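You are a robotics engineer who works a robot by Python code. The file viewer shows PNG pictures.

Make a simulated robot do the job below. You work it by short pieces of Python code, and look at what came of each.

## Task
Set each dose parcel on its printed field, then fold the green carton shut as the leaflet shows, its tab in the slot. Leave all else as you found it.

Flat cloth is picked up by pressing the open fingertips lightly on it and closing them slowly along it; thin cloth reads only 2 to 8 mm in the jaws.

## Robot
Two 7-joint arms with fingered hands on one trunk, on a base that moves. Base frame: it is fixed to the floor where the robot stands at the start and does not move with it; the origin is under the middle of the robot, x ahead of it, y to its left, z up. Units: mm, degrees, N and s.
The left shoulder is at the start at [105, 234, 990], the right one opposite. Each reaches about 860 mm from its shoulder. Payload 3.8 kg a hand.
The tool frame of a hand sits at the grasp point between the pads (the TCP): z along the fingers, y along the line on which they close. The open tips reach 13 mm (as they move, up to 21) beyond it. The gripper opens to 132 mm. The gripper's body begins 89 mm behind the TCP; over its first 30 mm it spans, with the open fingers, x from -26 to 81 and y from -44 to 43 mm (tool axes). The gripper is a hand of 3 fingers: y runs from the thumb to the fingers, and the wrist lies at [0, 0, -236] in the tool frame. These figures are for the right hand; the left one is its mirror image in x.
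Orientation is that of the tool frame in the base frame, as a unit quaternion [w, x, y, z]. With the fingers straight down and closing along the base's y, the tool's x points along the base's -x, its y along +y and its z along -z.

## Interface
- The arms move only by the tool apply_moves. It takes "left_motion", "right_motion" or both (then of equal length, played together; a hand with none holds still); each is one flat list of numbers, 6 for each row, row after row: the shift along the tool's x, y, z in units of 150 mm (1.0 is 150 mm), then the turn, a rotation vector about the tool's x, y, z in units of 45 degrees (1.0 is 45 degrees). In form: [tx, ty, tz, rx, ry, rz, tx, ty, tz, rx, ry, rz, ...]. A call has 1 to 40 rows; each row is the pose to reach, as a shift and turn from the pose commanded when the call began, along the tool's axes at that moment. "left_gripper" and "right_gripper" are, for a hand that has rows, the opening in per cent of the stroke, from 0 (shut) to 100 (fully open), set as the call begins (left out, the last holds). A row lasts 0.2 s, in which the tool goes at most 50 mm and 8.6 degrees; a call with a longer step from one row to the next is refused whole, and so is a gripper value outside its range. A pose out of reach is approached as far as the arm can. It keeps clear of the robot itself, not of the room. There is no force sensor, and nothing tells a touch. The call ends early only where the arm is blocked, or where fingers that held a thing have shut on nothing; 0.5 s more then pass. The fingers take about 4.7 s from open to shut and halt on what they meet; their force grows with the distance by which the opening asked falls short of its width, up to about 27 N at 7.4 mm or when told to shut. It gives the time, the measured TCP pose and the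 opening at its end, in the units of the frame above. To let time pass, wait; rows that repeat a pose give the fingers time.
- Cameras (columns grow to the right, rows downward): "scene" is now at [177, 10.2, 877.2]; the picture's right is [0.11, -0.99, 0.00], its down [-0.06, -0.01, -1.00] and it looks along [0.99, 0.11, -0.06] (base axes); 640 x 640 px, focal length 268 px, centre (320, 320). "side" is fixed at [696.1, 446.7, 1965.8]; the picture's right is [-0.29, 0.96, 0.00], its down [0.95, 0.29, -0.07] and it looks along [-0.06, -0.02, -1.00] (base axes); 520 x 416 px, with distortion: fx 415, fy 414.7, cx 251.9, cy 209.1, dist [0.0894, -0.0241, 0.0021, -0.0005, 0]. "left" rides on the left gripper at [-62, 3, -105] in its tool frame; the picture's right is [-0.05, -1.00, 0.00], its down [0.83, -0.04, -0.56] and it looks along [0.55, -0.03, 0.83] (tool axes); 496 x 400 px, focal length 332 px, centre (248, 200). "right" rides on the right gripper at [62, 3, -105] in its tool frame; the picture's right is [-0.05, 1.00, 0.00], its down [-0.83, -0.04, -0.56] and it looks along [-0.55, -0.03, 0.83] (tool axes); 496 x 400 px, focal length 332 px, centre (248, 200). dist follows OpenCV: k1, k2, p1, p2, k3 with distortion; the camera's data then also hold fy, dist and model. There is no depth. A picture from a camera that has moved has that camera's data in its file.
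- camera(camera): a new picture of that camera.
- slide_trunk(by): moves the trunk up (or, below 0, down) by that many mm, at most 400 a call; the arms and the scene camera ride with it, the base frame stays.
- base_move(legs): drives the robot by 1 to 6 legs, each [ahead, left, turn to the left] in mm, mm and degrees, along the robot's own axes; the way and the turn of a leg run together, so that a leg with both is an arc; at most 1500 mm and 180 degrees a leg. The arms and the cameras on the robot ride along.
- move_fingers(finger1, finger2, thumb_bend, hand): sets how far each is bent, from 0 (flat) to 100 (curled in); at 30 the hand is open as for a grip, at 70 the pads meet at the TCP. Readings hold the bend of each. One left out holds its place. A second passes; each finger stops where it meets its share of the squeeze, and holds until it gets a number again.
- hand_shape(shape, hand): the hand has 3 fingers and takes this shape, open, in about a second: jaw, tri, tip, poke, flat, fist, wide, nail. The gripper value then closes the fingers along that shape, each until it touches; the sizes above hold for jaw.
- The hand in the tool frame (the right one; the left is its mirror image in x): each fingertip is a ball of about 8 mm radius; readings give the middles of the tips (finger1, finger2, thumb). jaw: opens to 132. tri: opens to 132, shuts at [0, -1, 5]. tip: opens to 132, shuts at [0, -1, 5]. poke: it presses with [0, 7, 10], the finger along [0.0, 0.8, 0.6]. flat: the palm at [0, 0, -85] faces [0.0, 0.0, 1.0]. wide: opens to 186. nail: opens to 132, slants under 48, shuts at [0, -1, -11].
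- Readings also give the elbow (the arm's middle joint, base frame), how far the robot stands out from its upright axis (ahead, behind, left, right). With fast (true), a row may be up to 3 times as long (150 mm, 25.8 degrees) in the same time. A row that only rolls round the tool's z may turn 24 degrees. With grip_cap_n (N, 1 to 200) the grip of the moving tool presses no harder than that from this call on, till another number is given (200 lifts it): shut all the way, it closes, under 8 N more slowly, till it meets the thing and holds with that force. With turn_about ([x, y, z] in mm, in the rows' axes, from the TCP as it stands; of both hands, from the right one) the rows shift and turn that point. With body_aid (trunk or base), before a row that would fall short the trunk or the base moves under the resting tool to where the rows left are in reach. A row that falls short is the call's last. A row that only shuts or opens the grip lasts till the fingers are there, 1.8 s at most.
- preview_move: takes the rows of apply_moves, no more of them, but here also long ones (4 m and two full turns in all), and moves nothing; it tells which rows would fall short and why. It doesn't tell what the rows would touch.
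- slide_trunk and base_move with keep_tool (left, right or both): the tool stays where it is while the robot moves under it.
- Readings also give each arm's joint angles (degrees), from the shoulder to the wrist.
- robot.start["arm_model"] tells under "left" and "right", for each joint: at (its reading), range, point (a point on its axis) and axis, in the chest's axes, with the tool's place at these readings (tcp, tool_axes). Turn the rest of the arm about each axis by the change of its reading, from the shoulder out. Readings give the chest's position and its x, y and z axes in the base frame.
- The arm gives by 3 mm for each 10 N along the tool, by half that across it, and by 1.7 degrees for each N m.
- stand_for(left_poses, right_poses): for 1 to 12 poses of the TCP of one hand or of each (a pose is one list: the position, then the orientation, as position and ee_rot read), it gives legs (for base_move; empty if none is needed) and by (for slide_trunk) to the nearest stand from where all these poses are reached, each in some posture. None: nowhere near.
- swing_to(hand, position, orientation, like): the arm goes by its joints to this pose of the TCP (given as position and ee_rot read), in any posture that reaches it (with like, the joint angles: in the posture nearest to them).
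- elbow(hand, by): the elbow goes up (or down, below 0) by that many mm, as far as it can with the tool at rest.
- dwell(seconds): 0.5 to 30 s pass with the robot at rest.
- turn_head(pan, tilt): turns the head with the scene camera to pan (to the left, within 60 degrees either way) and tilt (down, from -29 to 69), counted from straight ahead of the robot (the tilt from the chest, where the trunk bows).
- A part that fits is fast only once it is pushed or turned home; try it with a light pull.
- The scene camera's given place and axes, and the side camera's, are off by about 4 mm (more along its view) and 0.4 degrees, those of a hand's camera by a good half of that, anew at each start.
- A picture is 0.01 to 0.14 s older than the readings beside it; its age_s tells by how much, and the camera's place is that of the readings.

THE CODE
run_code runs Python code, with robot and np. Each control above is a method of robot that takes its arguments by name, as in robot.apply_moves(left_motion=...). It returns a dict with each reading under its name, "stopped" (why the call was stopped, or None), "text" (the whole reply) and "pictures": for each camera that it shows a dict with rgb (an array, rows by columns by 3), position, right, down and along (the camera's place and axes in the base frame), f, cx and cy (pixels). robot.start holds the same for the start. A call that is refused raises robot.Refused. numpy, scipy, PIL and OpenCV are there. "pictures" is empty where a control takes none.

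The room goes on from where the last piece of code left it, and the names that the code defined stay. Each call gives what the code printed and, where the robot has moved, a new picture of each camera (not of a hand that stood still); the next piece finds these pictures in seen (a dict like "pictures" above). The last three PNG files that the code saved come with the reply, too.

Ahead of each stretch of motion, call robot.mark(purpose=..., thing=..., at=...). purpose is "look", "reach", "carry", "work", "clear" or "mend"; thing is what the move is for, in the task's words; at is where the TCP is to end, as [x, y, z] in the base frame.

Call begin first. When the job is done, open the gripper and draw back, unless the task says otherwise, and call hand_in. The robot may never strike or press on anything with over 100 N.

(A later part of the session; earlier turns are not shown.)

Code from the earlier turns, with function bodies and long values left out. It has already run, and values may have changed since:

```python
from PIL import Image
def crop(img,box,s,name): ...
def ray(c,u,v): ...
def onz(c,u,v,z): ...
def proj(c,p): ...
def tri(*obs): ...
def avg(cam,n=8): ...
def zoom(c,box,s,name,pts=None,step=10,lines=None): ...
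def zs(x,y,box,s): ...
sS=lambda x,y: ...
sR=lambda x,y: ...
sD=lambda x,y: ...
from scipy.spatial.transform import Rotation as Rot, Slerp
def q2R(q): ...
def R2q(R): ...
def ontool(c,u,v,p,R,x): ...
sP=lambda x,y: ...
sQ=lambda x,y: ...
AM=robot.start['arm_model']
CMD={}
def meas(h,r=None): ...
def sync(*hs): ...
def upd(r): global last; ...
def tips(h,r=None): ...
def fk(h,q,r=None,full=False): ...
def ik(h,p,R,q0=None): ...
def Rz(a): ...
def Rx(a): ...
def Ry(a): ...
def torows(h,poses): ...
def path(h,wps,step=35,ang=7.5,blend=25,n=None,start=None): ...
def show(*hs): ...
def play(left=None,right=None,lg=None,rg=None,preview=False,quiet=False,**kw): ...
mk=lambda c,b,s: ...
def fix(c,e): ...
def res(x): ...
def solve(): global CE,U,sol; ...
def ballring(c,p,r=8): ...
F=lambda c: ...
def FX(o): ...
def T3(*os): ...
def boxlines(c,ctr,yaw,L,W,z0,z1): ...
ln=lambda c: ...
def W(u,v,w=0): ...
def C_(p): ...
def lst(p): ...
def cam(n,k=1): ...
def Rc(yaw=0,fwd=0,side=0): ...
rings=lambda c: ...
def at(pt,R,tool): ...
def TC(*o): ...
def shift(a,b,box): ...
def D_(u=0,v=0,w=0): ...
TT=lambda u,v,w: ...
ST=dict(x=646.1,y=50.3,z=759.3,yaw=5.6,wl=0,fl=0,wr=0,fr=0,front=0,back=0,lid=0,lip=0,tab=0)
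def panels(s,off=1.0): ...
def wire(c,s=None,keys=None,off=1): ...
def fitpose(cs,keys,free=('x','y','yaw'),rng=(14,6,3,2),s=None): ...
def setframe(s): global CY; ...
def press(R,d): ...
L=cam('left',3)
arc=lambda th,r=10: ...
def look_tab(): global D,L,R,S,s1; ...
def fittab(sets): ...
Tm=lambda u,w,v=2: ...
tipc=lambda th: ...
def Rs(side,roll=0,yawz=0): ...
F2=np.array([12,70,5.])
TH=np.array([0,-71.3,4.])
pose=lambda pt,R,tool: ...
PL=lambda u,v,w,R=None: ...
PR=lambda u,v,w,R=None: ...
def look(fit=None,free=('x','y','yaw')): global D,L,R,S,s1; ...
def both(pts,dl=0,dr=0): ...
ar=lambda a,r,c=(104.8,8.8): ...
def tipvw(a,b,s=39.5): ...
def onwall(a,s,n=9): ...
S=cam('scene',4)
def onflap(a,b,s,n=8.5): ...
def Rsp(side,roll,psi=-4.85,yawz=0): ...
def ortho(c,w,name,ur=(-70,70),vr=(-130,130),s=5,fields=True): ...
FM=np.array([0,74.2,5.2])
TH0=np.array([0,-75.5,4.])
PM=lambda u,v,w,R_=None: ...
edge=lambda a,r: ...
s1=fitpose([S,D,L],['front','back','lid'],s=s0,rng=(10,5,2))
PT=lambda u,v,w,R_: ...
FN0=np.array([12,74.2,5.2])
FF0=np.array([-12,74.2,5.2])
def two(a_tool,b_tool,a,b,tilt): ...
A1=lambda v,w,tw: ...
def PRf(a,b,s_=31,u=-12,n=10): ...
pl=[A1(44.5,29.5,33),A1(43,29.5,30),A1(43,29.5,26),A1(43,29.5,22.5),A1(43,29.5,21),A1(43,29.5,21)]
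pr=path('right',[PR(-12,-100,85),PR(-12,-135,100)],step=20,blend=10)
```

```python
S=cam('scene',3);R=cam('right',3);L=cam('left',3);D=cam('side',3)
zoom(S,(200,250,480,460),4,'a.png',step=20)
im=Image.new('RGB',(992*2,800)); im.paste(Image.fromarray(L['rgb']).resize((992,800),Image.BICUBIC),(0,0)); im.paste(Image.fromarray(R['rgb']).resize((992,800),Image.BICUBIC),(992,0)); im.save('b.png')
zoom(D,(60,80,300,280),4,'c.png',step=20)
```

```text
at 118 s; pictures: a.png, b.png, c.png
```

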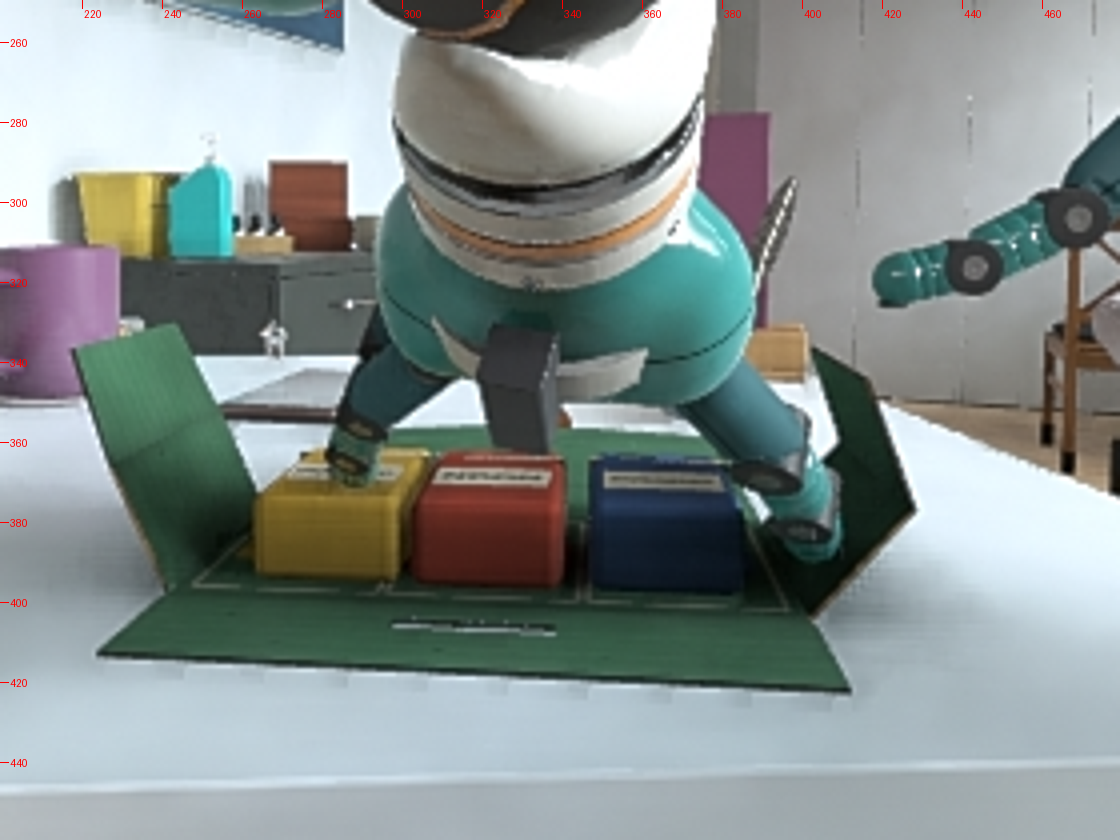

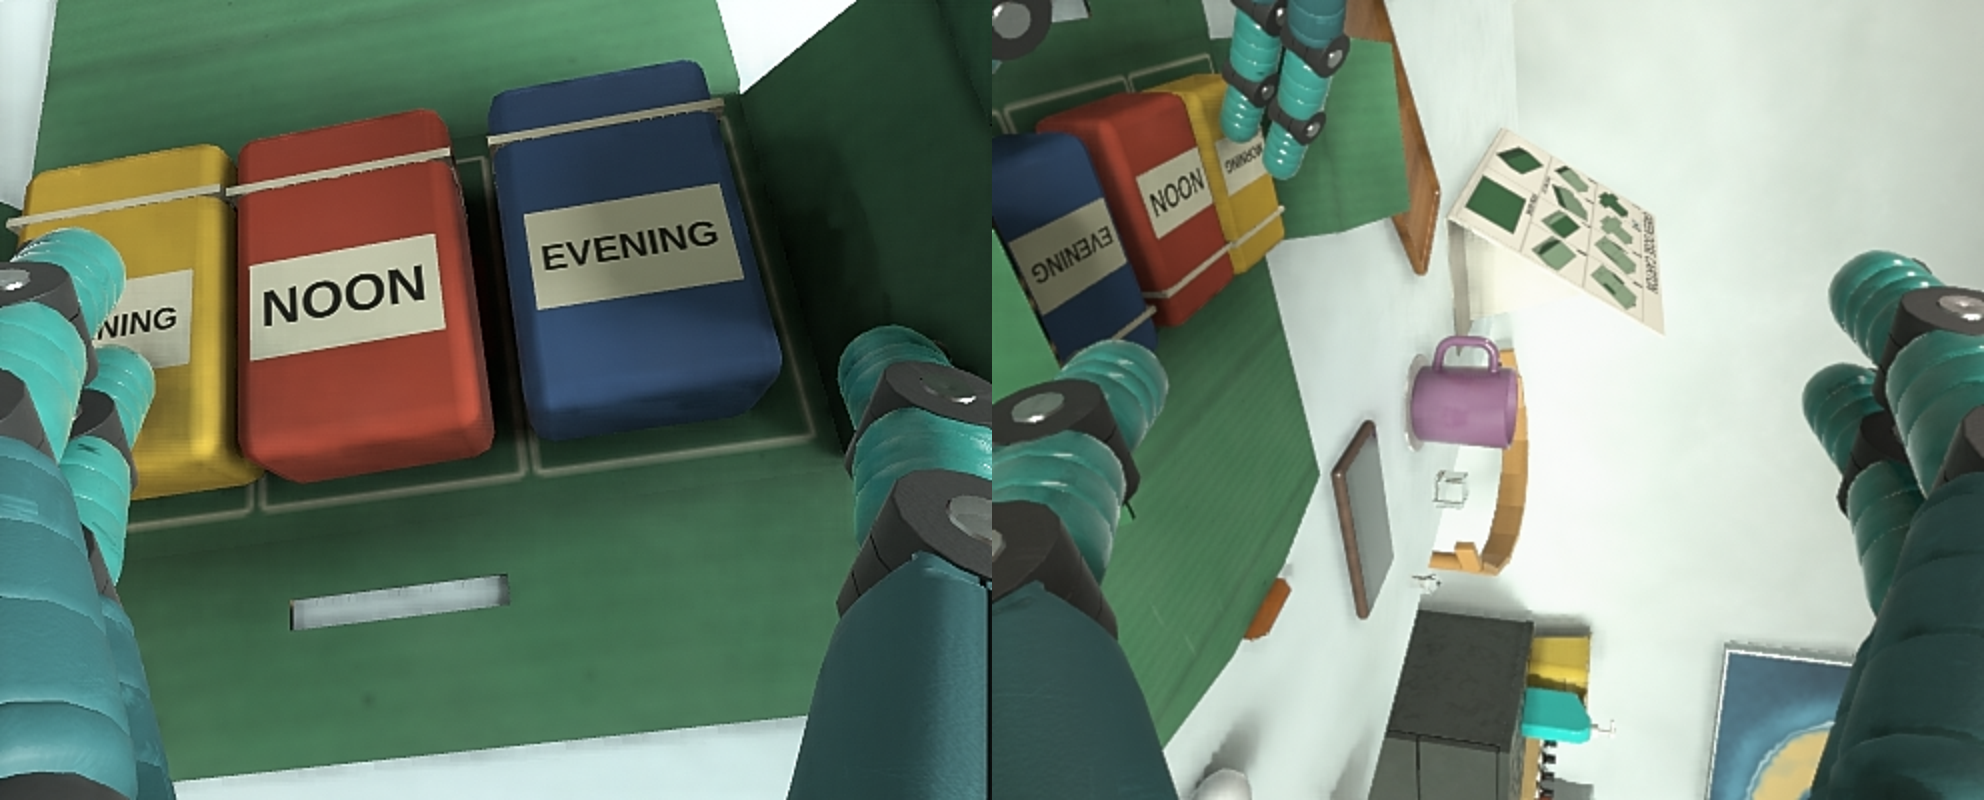

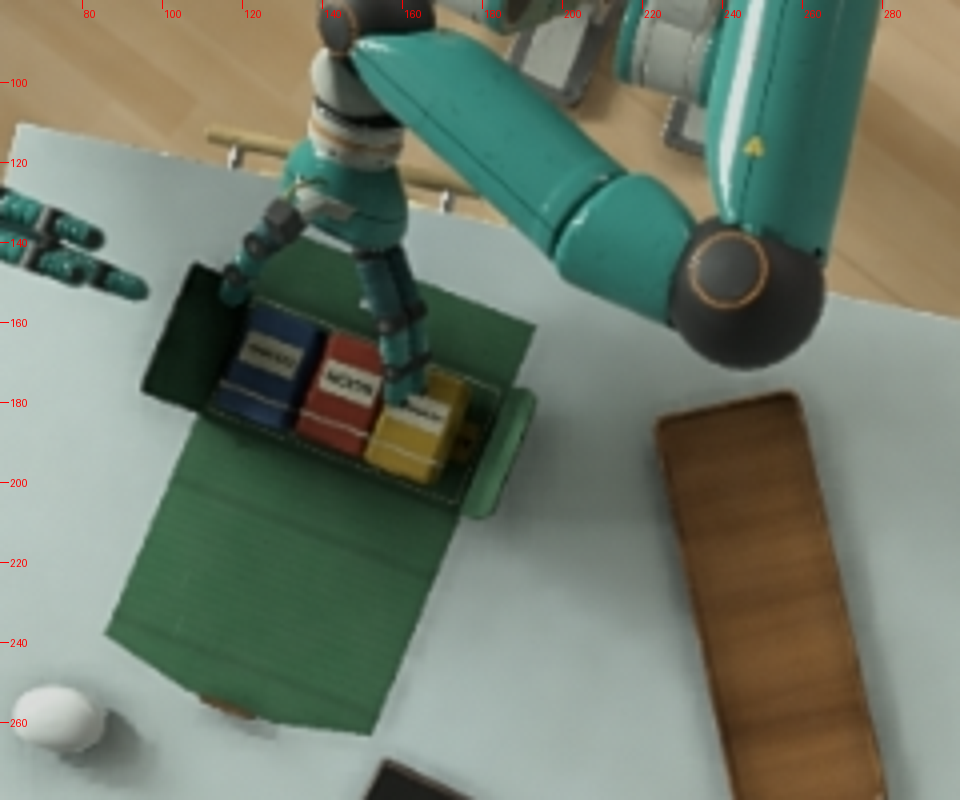

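```python
import linecache
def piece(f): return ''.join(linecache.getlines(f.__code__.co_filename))
done=set()
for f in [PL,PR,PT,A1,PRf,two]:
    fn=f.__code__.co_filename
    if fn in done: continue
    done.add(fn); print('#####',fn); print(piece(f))
```

```text
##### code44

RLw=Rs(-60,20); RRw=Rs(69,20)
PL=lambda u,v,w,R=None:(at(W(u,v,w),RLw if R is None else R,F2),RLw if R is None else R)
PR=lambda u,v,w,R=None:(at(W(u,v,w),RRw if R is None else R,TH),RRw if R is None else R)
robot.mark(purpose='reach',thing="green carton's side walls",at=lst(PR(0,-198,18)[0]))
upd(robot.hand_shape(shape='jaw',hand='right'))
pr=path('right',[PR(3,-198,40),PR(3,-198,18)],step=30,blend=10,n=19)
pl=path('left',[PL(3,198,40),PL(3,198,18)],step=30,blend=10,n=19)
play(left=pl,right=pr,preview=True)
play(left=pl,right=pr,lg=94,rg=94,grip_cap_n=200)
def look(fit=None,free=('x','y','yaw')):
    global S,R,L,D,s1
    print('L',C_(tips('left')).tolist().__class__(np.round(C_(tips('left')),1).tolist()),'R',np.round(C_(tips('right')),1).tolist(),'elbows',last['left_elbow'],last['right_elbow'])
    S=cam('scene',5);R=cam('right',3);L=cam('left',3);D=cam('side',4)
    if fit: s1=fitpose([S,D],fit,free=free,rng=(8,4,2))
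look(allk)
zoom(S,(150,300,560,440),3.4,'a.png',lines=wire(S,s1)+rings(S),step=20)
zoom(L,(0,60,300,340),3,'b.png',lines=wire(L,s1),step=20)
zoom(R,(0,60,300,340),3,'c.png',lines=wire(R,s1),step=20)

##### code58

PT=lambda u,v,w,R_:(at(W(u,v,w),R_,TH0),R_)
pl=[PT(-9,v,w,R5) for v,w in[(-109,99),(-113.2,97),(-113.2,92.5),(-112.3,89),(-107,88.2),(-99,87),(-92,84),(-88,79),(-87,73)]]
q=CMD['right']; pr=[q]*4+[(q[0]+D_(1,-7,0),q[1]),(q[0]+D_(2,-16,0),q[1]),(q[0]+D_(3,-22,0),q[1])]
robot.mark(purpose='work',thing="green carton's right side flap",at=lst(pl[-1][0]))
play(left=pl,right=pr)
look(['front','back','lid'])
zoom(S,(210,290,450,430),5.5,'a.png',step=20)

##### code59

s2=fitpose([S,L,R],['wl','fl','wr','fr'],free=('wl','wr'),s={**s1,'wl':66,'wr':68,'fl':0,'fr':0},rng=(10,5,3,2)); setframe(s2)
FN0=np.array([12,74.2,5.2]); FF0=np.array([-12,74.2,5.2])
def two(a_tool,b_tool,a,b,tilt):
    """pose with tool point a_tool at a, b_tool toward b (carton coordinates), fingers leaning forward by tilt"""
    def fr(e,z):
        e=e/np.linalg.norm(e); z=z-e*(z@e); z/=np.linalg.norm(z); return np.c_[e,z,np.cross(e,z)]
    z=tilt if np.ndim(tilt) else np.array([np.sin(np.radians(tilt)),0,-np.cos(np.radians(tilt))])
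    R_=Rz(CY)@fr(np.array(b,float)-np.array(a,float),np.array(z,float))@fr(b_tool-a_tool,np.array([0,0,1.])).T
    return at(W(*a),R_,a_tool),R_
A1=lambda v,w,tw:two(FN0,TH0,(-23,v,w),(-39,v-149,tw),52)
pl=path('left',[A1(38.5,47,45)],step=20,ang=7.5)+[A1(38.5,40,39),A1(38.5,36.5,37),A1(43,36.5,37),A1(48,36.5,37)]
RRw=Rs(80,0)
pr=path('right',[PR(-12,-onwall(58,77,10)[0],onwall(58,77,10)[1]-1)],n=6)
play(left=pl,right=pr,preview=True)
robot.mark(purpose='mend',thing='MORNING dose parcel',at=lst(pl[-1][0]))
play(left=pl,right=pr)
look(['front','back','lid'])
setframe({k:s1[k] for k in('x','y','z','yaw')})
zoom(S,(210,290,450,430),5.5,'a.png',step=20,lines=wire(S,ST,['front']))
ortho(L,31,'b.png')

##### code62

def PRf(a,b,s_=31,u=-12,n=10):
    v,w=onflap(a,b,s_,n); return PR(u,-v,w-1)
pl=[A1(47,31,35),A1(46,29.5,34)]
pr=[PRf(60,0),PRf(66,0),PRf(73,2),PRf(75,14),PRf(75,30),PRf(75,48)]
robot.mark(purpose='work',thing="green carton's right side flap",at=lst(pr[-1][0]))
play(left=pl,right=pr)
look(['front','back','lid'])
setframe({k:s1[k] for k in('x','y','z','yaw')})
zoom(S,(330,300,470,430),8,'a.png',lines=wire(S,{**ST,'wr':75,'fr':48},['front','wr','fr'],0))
at 118 s; pictures: none, as the robot has not moved
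```

```python
p,R_=meas('right')
ln=[]
for y in range(-80,81,20): ln.append(proj(F(S),[p+R_@[10,y,z] for z in(20,-240)]))
for z in range(20,-241,-20): ln.append(proj(F(S),[p+R_@[10,y,z] for y in(-80,80)]))
zoom(S,(390,160,640,360),6,'a.png',step=20,lines=ln)
print(FM,F2,TH,S['position'],C_(S['position']))
print(AM['left']['range'],AM['right']['range'])
```

```text
[ 0.  74.2  5.2] [12. 70.  5.] [  0.  -71.3   4. ] [247.6 105.7 877.7] [-378.8  -34.8  118.4]
[[-66.0, 170.0], [-23.0, 147.0], [-147.0, 147.0], [2.0, 144.0], [-164.0, 164.0], [-115.0, 115.0], [-172.0, 172.0]] [[-66.0, 170.0], [-23.0, 147.0], [-147.0, 147.0], [2.0, 144.0], [-164.0, 164.0], [-115.0, 115.0], [-172.0, 172.0]]
at 118 s; pictures: a.png
```

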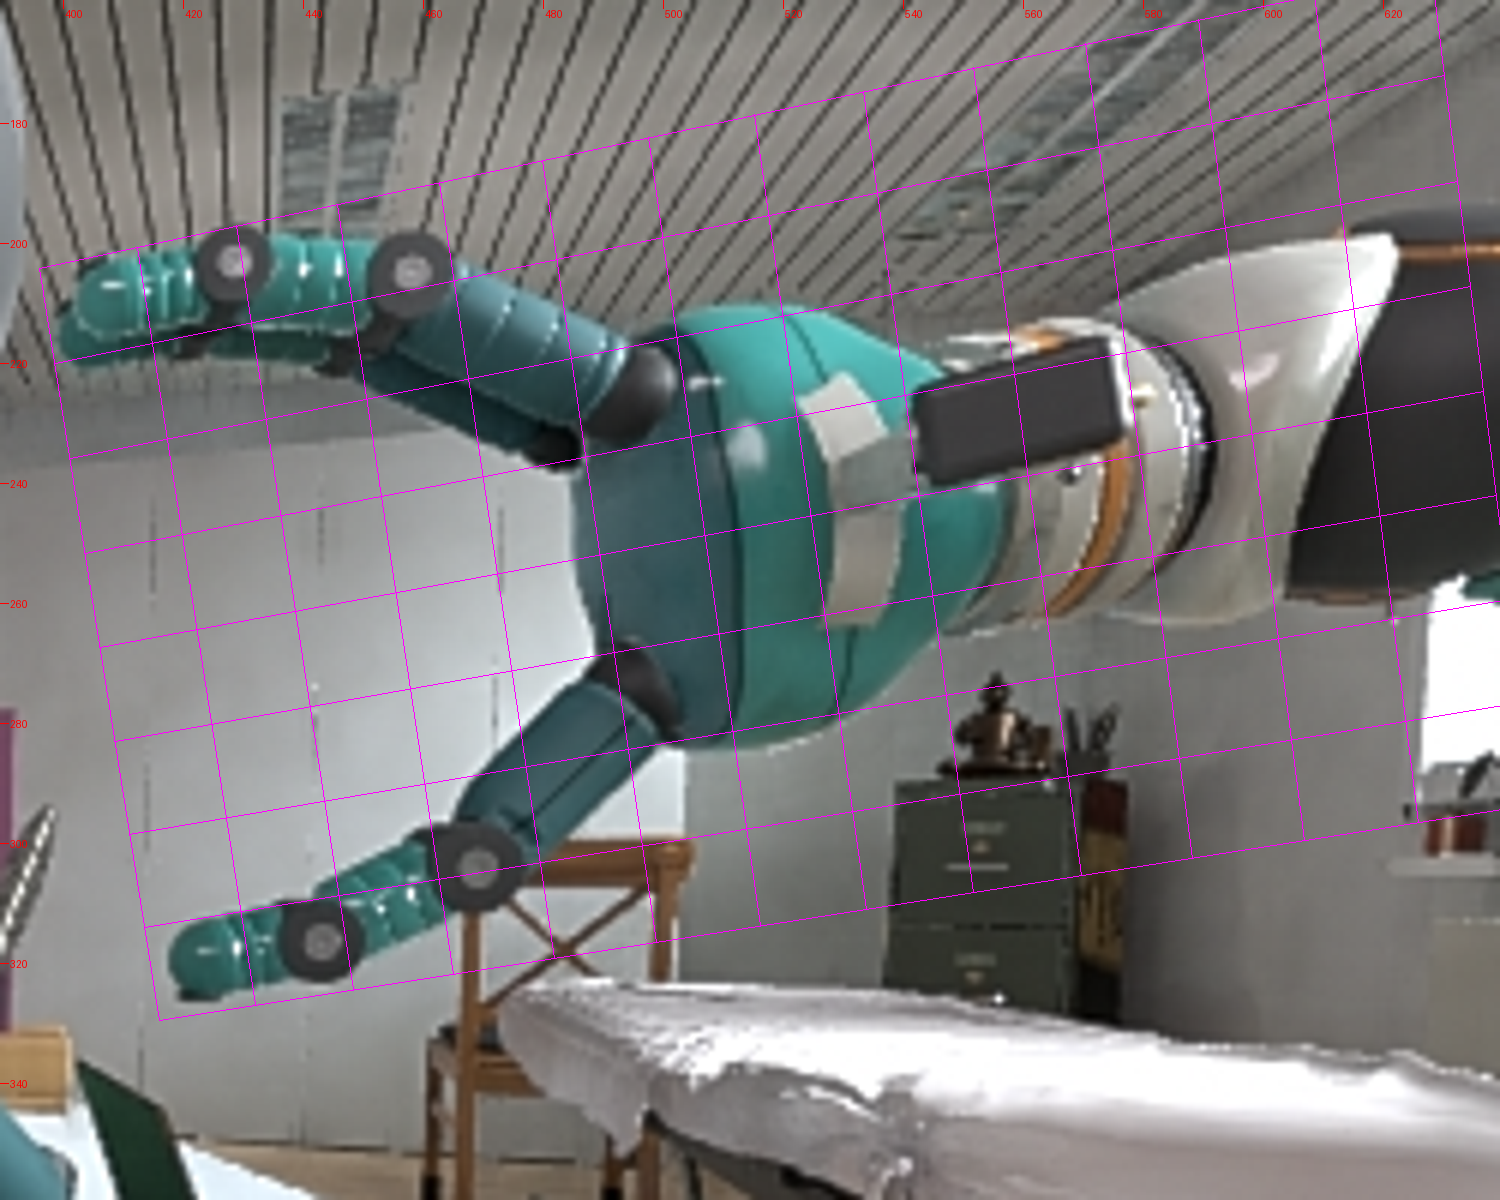

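```python
def digit(yt,thumb):
    sl=np.radians(np.interp(yt,[9,42,71,75.5],[36,10,-4,-8]) if thumb else np.interp(yt,[8,42,70,74.2],[50,22,-2,-6]))
    T=np.array([yt,4. if thumb else 5.]); Dp=T-20*np.array([-np.sin(sl),np.cos(sl)]); M=np.array([31,-87.])
    d=np.linalg.norm(Dp-M); a,b=47.5,35.5; d=min(d,a+b-.01); x=(a*a-b*b+d*d)/(2*d); e=(Dp-M)/np.linalg.norm(Dp-M)
    Pp=M+e*x+np.sqrt(a*a-x*x)*np.array([e[1],-e[0]]); return [T,Dp,Pp,M]
def ytip(g): return 8+0.662*g, 9+0.665*g
def balls(h,pose,g):
    p,R_=pose; sx=1 if h=='right' else -1; out=[]; yf,yt=ytip(g)
    for nm,x,sg,y,rs in(('f+',12,1,yf,(7.3,8.5,9.5,10)),('f-',-12,1,yf,(7.3,8.5,9.5,10)),('th',0,-1,yt,(8.4,9.5,10.5,11))):
        J=digit(y,sg<0)
        for k in range(3):
            for t in np.linspace(0,1,6,endpoint=False):
                q=J[k]*(1-t)+J[k+1]*t; out.append((nm+str(k)+('t' if k==0 and t==0 else ''),[x,sg*q[0],q[1]],rs[k]*(1-t)+rs[k+1]*t))
    for y in(-18,0,18): out.append(('palm',[0,y,-105],29))
    for z in range(-135,-260,-20): out.append(('wrist',[0,0,z],32 if z>-200 else 46))
    for z in(-100,-118):
        for x in(45,70): out.append(('cam',[sx*x,3,z],15))
    return [o[0] for o in out],np.array([o[1] for o in out],float)@R_.T+p,np.array([o[2] for o in out])
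PARC={'M':[0,53.5],'N':[0,0],'E':[0,-58.5]}
def polyd(P_,V):
    n=np.cross(V[1]-V[0],V[-1]-V[0]); n/=np.linalg.norm(n); h=(P_-V[0])@n; ins=np.ones(len(P_),bool); de=np.full(len(P_),1e9)
    for a,b in zip(V,np.roll(V,-1,0)):
        ins&=np.cross(b-a,P_-a)@n>=0; t=np.clip((P_-a)@(b-a)/((b-a)@(b-a)),0,1); de=np.minimum(de,np.linalg.norm(P_-a-t[:,None]*(b-a),axis=1))
    return np.where(ins,np.abs(h),de)
def clear(h,pose,g,s=None,lim=6):
    nm,P_,r=balls(h,pose,g); out={}
    ds={k:polyd(P_,V)-1-r for k,V in panels({**ST,**(s or {})},0).items() if 'slot' not in k}
    Q=C_(P_)
    for k,c in PARC.items(): ds[k]=np.linalg.norm(np.maximum(np.abs(Q-[c[0],c[1],16.7])-[34,19.5,10.8],0),axis=1)-4-r
    ds['table']=np.hypot(np.maximum(Q[:,2],0),np.maximum(-152-Q[:,0],0))-r
    for k,d in ds.items():
        i=d.argmin()
        if d[i]<lim: out[k]=(nm[i],round(float(d[i]),1))
    return out
def hh(pl,gl,pr,gr):
    a,P_,r=balls('left',pl,gl); b,Q,s=balls('right',pr,gr); d=np.linalg.norm(P_[:,None]-Q[None],axis=2)-r[:,None]-s[None]
    i,j=np.unravel_index(d.argmin(),d.shape); return a[i],b[j],round(float(d[i,j]))
def check(pl,pr,gl,gr,s=None,lim=6,q=True):
    pl=list(pl or [CMD['left']]);pr=list(pr or [CMD['right']]); n=max(len(pl),len(pr)); ql=qr=None
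    for i in range(n):
        a,b=pl[min(i,len(pl)-1)],pr[min(i,len(pr)-1)]; si=s[min(i,len(s)-1)] if isinstance(s,list) else s
        ql,el=ik('left',*a,ql); qr,er=ik('right',*b,qr)
        print(i,hh(a,gl,b,gr),'L',clear('left',a,gl,si,lim),'R',clear('right',b,gr,si,lim),'IK %.0f %.0f'%(el,er) if max(el,er)>2 else '')
    print('q',ql.round(),qr.round())
ST.update(wr=52,fr=57)
B1=lambda fw,tw,fu=-43,fv=104:two(FF0,TH0,(fu,fv,fw),(-24,fv-149,tw),50)
RLw=Rs(-66,0)
def PLf(a,b,s_=31,u=-15,n=8):
    v,w=onflap(a,b,s_,n); return PM(u,v,w,RLw)
q=CMD['left']; Rm=Slerp([0,1],Rot.from_matrix([q[1],RLw]))(0.6).as_matrix()
pl=path('left',[(q[0]+D_(-12,6,50),q[1]),PM(-45,120,112,Rm),PM(-18,168,98,RLw),PLf(58,0)],step=32,blend=12)
q=CMD['right']; e=B1(37,45); Rm=Slerp([0,1],Rot.from_matrix([q[1],e[1]]))(0.55).as_matrix()
pr=[q]*2+path('right',[PT(-32,-85,100,Rm),(e[0]+D_(-6,-6,18),e[1]),e],step=30,blend=12)
print(len(pl),len(pr)); check(pl,pr,100,100)
for e in(B1(37,45),B1(32,31.5),B1(25.5,31.5)): print([lst(C_(e[0]+e[1]@t)) for t in(FF0,FN0,TH0)])
play(left=pl,right=pr,preview=True)
```

```text
16 17
0 ('th0', 'th0t', 57) L {'M': ('f+0t', 4.0)} R {} 
1 ('th0t', 'th0t', 44) L {} R {} 
2 ('th0t', 'th0t', 43) L {} R {} 
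3 ('th0t', 'th0t', 51) L {} R {} 
4 ('th0t', 'th0t', 63) L {} R {} 
5 ('th1', 'f+0t', 42) L {} R {} 
6 ('th1', 'f+0t', 16) L {} R {} 
7 ('th1', 'f+0', -7) L {} R {} 
8 ('th0', 'f+1', -7) L {} R {} 
9 ('th0t', 'f-1', -4) L {} R {} 
10 ('th0t', 'f-1', 27) L {} R {} 
11 ('th0t', 'f-1', 59) L {} R {} 
12 ('f+0t', 'f-0t', 75) L {} R {} 
13 ('f+0t', 'f-0t', 71) L {} R {} 
14 ('f+0t', 'f-0t', 53) L {} R {} 
15 ('f+0t', 'f-0t', 40) L {} R {} 
16 ('f+0t', 'f-0t', 39) L {} R {'wl': ('f+0t', 4.1), 'E': ('th0t', 5.1)} 
q [ 88.  86. -51.  95. -26.  62. -76.] [ 121.   30.  -82.  118.   39. -100.    9.]
[[-43.0, 104.0, 37.0], [-58.0, 99.2, 18.9], [-24.0, -44.8, 45.0]]
[[-43.0, 104.0, 32.0], [-58.1, 100.2, 13.7], [-24.0, -45.0, 31.5]]
[[-43.0, 104.0, 25.5], [-58.0, 99.4, 7.4], [-24.0, -44.9, 31.5]]
every row is in reach
left fingertips at the last pose, as now bent (base frame): [[635.0, 262.0, 821.0], [611.0, 263.0, 821.0], [619.0, 203.0, 958.0]]
right fingertips at the last pose, as now bent (base frame): [[578.0, 211.0, 780.0], [593.0, 215.0, 798.0], [601.0, 74.0, 805.0]]
at 118 s; pictures: scene, side
```

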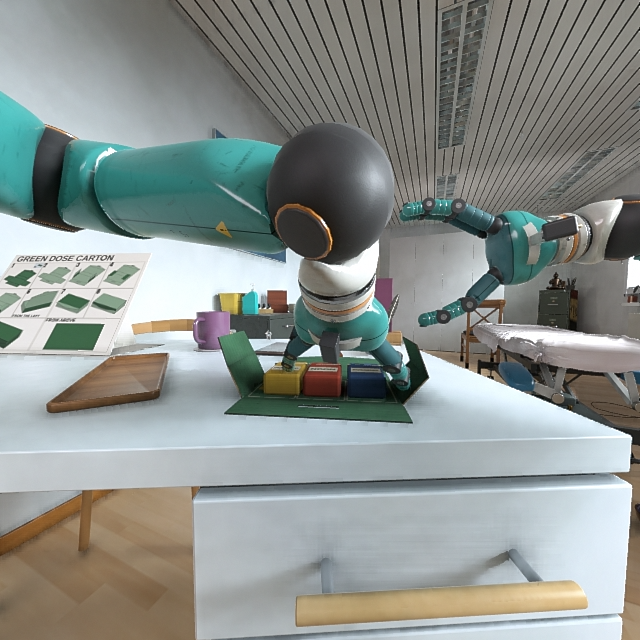

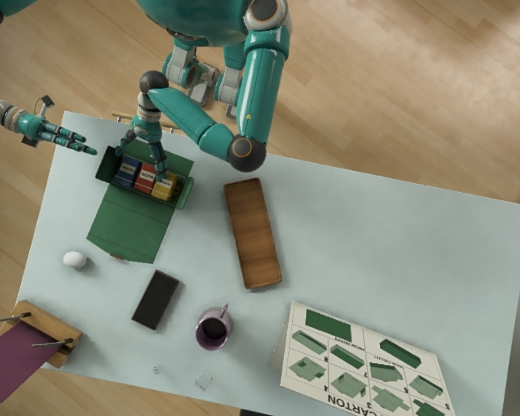

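```python
pr=[pr[0]]*3+pr
d=min(hh(pl[min(i,len(pl)-1)],100,pr[i],100)[2] for i in range(len(pr))); print('hands',d)
assert d>25
robot.mark(purpose='reach',thing="green carton's left side flap",at=lst(pl[-1][0]))
play(left=pl,right=pr,rg=100)
look(['front','back','lid'])
zoom(S,(180,270,440,430),5,'a.png',step=20,lines=wire(S,s1,['front','wl','fl'],0)+rings(S))
zoom(R,(0,0,496,400),2.4,'b.png',step=20,lines=wire(R,s1,['front','wl','fl'],1))
```

```text
hands 22
Traceback (most recent call last):
  File "code72", line 4, in <module>
    assert d>25
           ^^^^
AssertionError
at 118 s; pictures: none, as the robot has not moved
```

```python
pr=[pr[0]]+pr
d=min(hh(pl[min(i,len(pl)-1)],100,pr[i],100)[2] for i in range(len(pr))); print('hands',d)
assert d>25
robot.mark(purpose='reach',thing="green carton's left side flap",at=lst(pl[-1][0]))
play(left=pl,right=pr,rg=100)
look(['front','back','lid'])
zoom(S,(180,270,440,430),5,'a.png',step=20,lines=wire(S,s1,['front','wl','fl'],0)+rings(S))
zoom(R,(0,0,496,400),2.4,'b.png',step=20,lines=wire(R,s1,['front','wl','fl'],1))
```

```text
hands 39
left pos [620.3 236.3 890.3] err [-1.6 -0.6 -0.5] rot err [0.2 0.  0.2] gap 131.6 bend [30.0, 30.0, 29.0] 
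   tips [[-12.0, 73.2, 4.9], [11.5, 74.4, 4.7], [0.1, -75.1, 3.9]] q [90.7, 87.5, -55.2, 95.7, -24.1, 60.6, -77.9]
right pos [589.2 143.9 798.7] err [-0.  -0.7  0. ] rot err [ 0.2 -0.1  0.3] gap 131.5 bend [30.0, 30.0, 30.0] 
   tips [[11.8, 73.1, 3.9], [-12.3, 73.9, 4.5], [-0.7, -74.7, 4.2]] q [123.8, 30.7, -84.9, 117.8, 41.1, -98.0, 11.2]
L [[-4.6, 148.0, 62.2], [-28.1, 148.6, 61.2], [-16.5, 88.1, 197.9]] R [[-58.9, 97.4, 20.3], [-43.6, 103.0, 38.1], [-23.2, -44.5, 45.0]] elbows [375.1, 600.5, 993.1] [481.7, -144.8, 1000.1]
{'x': 628.33, 'y': 112.61, 'yaw': -4.14} n [62, 96] rms 0.63
at 123 s; pictures: scene, right, left, side, a.png, b.png
```

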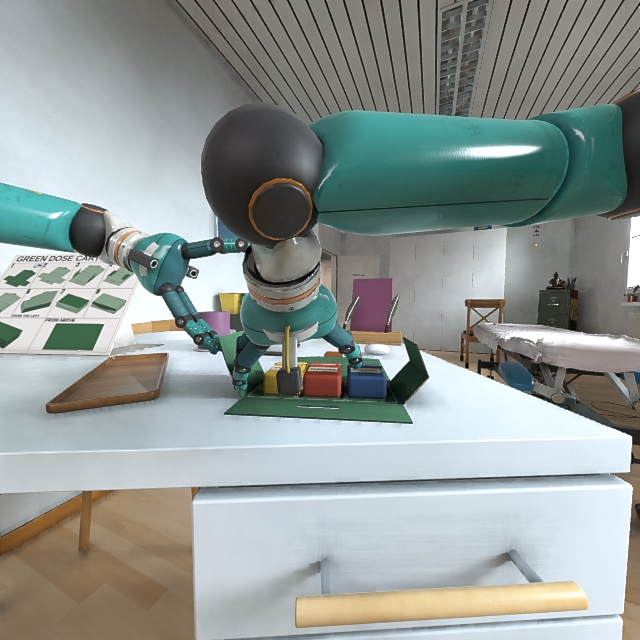

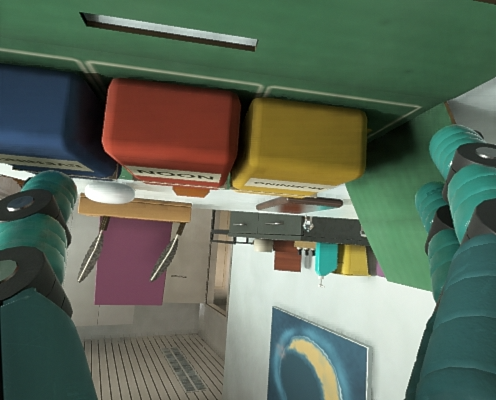

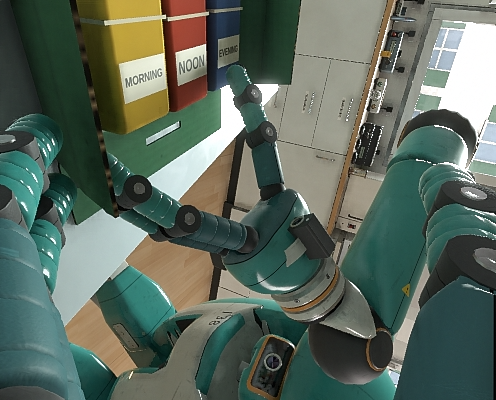

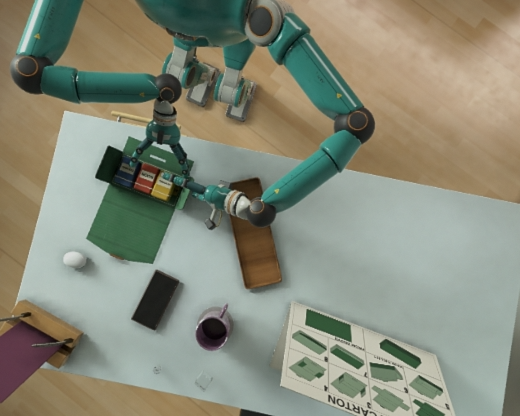

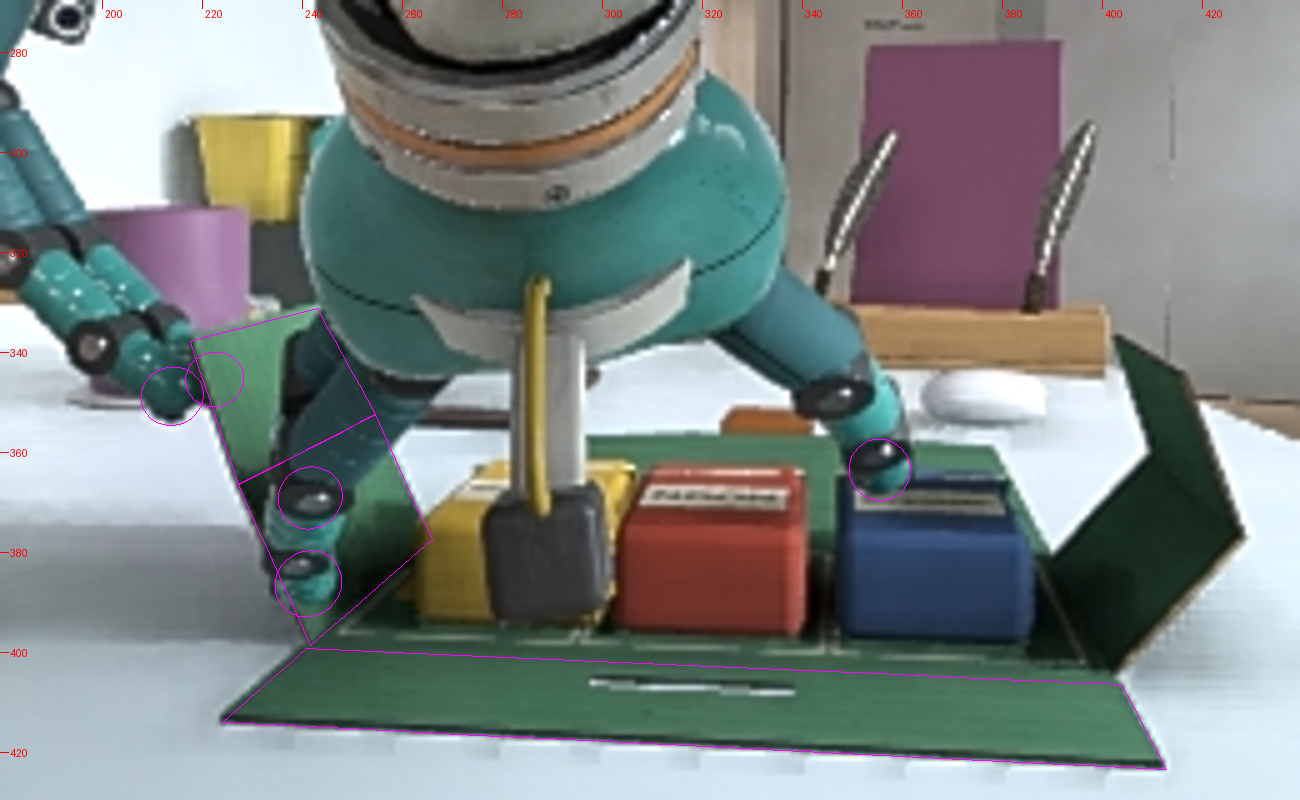

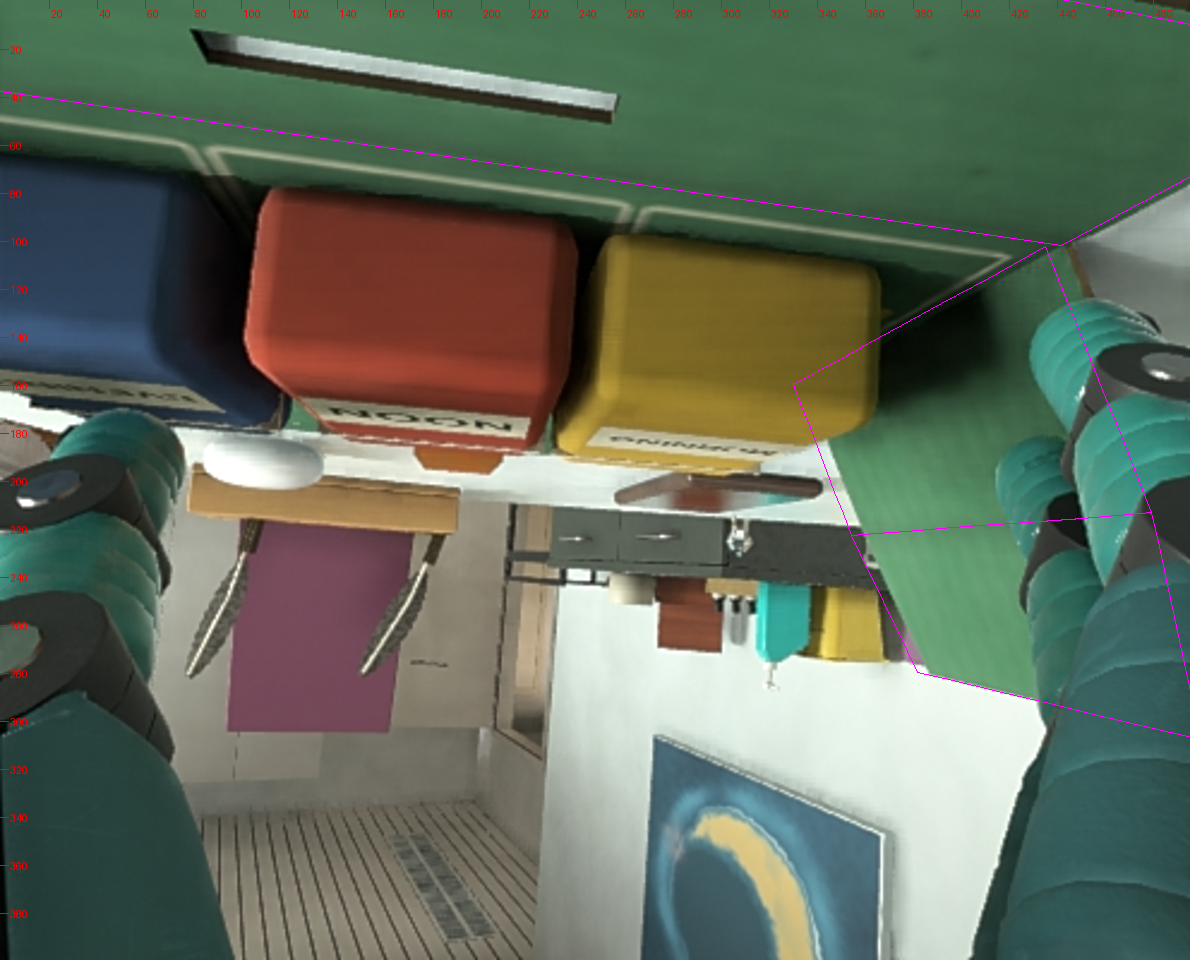

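```python
setframe({k:s1[k] for k in('x','y','z','yaw')})
pr=[B1(34,36,-43,103.5),B1(31.5,31.5,-42.5,103.5),B1(31.5,31.5,-42.5,103.5),B1(31.5,31.5,-42.5,104.5)]
pl=[PLf(59,0),PLf(61,0),PLf(66,0),PLf(74,2),PLf(77,14),PLf(78,30,30),PLf(78,48,29)]
robot.mark(purpose='work',thing="green carton's left side flap",at=lst(pl[-1][0]))
play(left=pl,right=pr)
look(['front','back','lid'])
s2=fitpose([S,L,R],['wl','fl'],free=('wl','fl'),s={**s1,'wl':78,'fl':46},rng=(8,4,2))
zoom(S,(190,300,330,430),8,'a.png',lines=wire(S,s2,['front','wl','fl'],0))
```

```text
left pos [618.6 189.3 904.6] err [-0.2  1.   1.7] rot err [ 0.5 -0.2  0.2] gap 132.1 bend [29.0, 28.0, 29.0] 
   tips [[-12.0, 75.3, 4.4], [12.1, 75.8, 5.2], [0.1, -75.1, 3.9]] q [95.1, 83.4, -55.9, 99.0, -29.2, 55.5, -69.9]
right pos [590.3 142.1 795.1] err [ 0.4 -2.6  5.9] rot err [-1.  -0.5  0.1] gap 131.4 bend [32.0, 32.0, 30.0] 
   tips [[12.5, 71.7, 6.0], [-12.6, 70.6, 6.6], [-0.7, -74.7, 4.2]] q [122.5, 31.4, -85.1, 118.6, 39.0, -97.2, 12.5]
L [[-3.2, 103.0, 75.0], [-27.2, 102.5, 74.1], [-15.4, 41.1, 212.0]] R [[-56.3, 95.4, 17.1], [-40.1, 98.7, 36.0], [-22.8, -46.1, 39.2]] elbows [396.6, 588.9, 993.0] [483.6, -151.1, 993.5]
{'x': 628.43, 'y': 112.77, 'yaw': -4.28} n [60, 97] rms 0.62
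{'wl': 75.28, 'fl': 50.33} n [4, 4, 13] rms 0.54
at 125 s; pictures: scene, right, left, side, a.png
```

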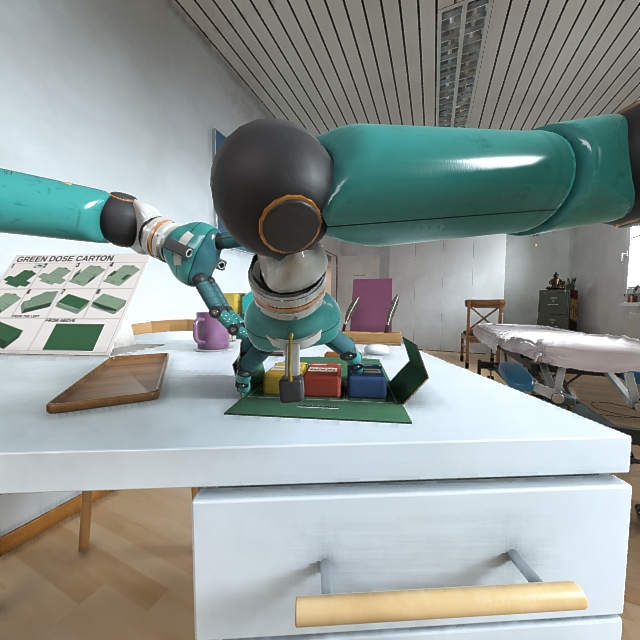

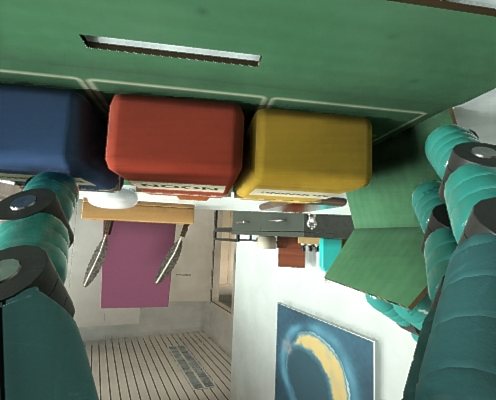

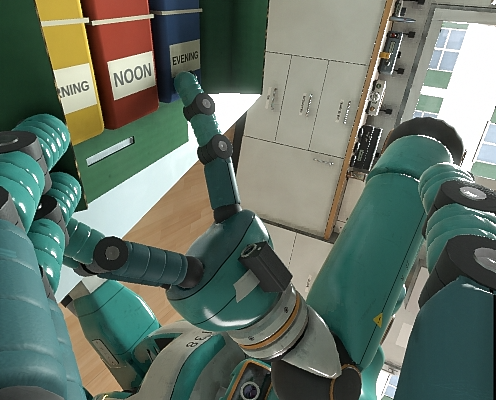

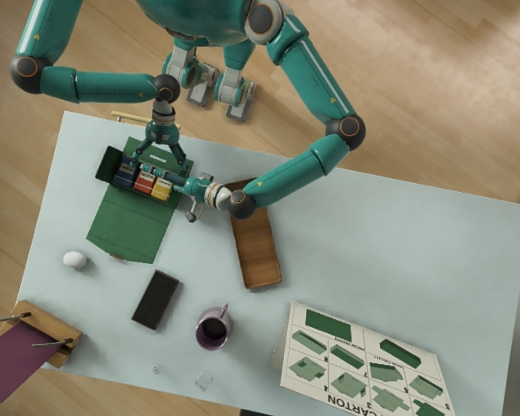

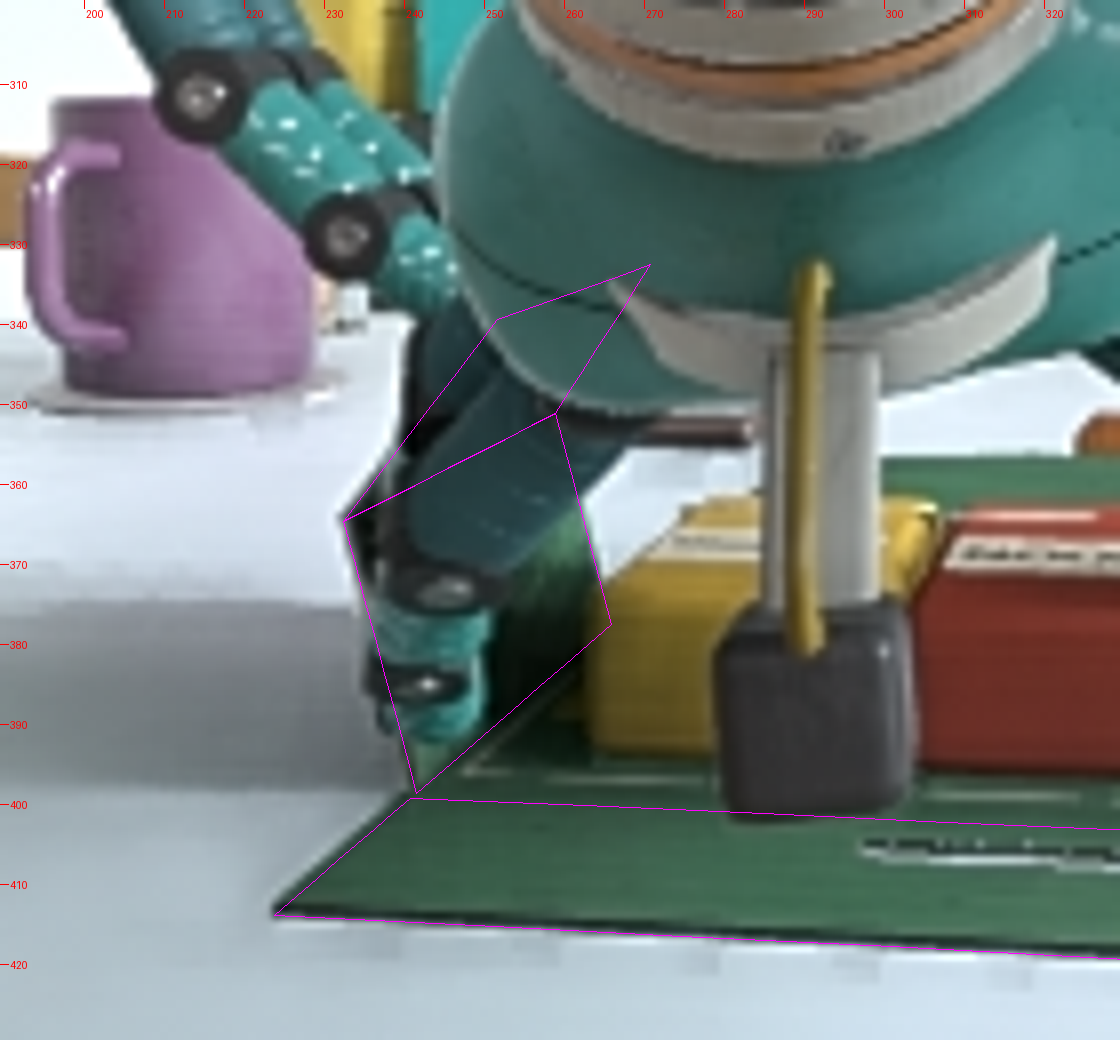

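```python
pr=[B1(29,31.5,-44,104),B1(26.5,31.5,-45.5,103),B1(25.5,31.5,-46,102.5),B1(25.5,31.5,-46.5,102),B1(25.5,31.5,-47.5,101.5),B1(25.5,31.5,-48,101)]
pl=[PLf(78,58,28),PLf(77,74,27),PLf(76,90,26),PLf(76,103,25),PLf(75,113,24.5),PLf(75,119,24)]
robot.mark(purpose='work',thing="green carton's left side flap",at=lst(pl[-1][0]))
play(left=pl,right=pr)
look(['front','back','lid'])
s2=fitpose([S,L,R],['wl','fl'],free=('wl','fl'),s={**s1,'wl':75,'fl':112},rng=(8,4,2))
zoom(R,(250,80,496,300),4.5,'a.png',lines=wire(R,s2,['wl','fl'],0))
zoom(L,(0,0,250,300),3.5,'b.png',lines=wire(L,s2,['wl','fl'],0))
```

```text
left pos [616.5 176.  877.5] err [-1.4  0.   1.4] rot err [ 0.2 -0.1  0.1] gap 132.1 bend [30.0, 30.0, 29.0] 
   tips [[-11.8, 73.8, 5.0], [12.2, 72.9, 6.0], [0.1, -75.1, 3.9]] q [92.7, 81.0, -56.5, 99.5, -30.5, 52.5, -71.5]
right pos [587.  143.2 790.7] err [0.1 1.7 4.5] rot err [-1.  -0.7  0.4] gap 132.1 bend [29.0, 29.0, 29.0] 
   tips [[11.4, 74.5, 5.0], [-12.2, 75.4, 4.7], [-0.4, -76.0, 3.8]] q [122.8, 31.5, -86.1, 119.1, 39.1, -96.8, 10.4]
L [[-4.6, 88.1, 48.8], [-28.6, 86.7, 49.2], [-16.5, 28.1, 185.1]] R [[-63.1, 97.6, 11.0], [-49.1, 103.8, 29.0], [-23.5, -45.6, 38.0]] elbows [402.5, 579.9, 976.3] [483.8, -150.8, 994.1]
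{'x': 628.31, 'y': 112.66, 'yaw': -4.22} n [58, 97] rms 0.54
{'wl': 70.41, 'fl': 119.35} n [1, 12] rms 0.71
at 128 s; pictures: scene, right, left, side, a.png, b.png
```

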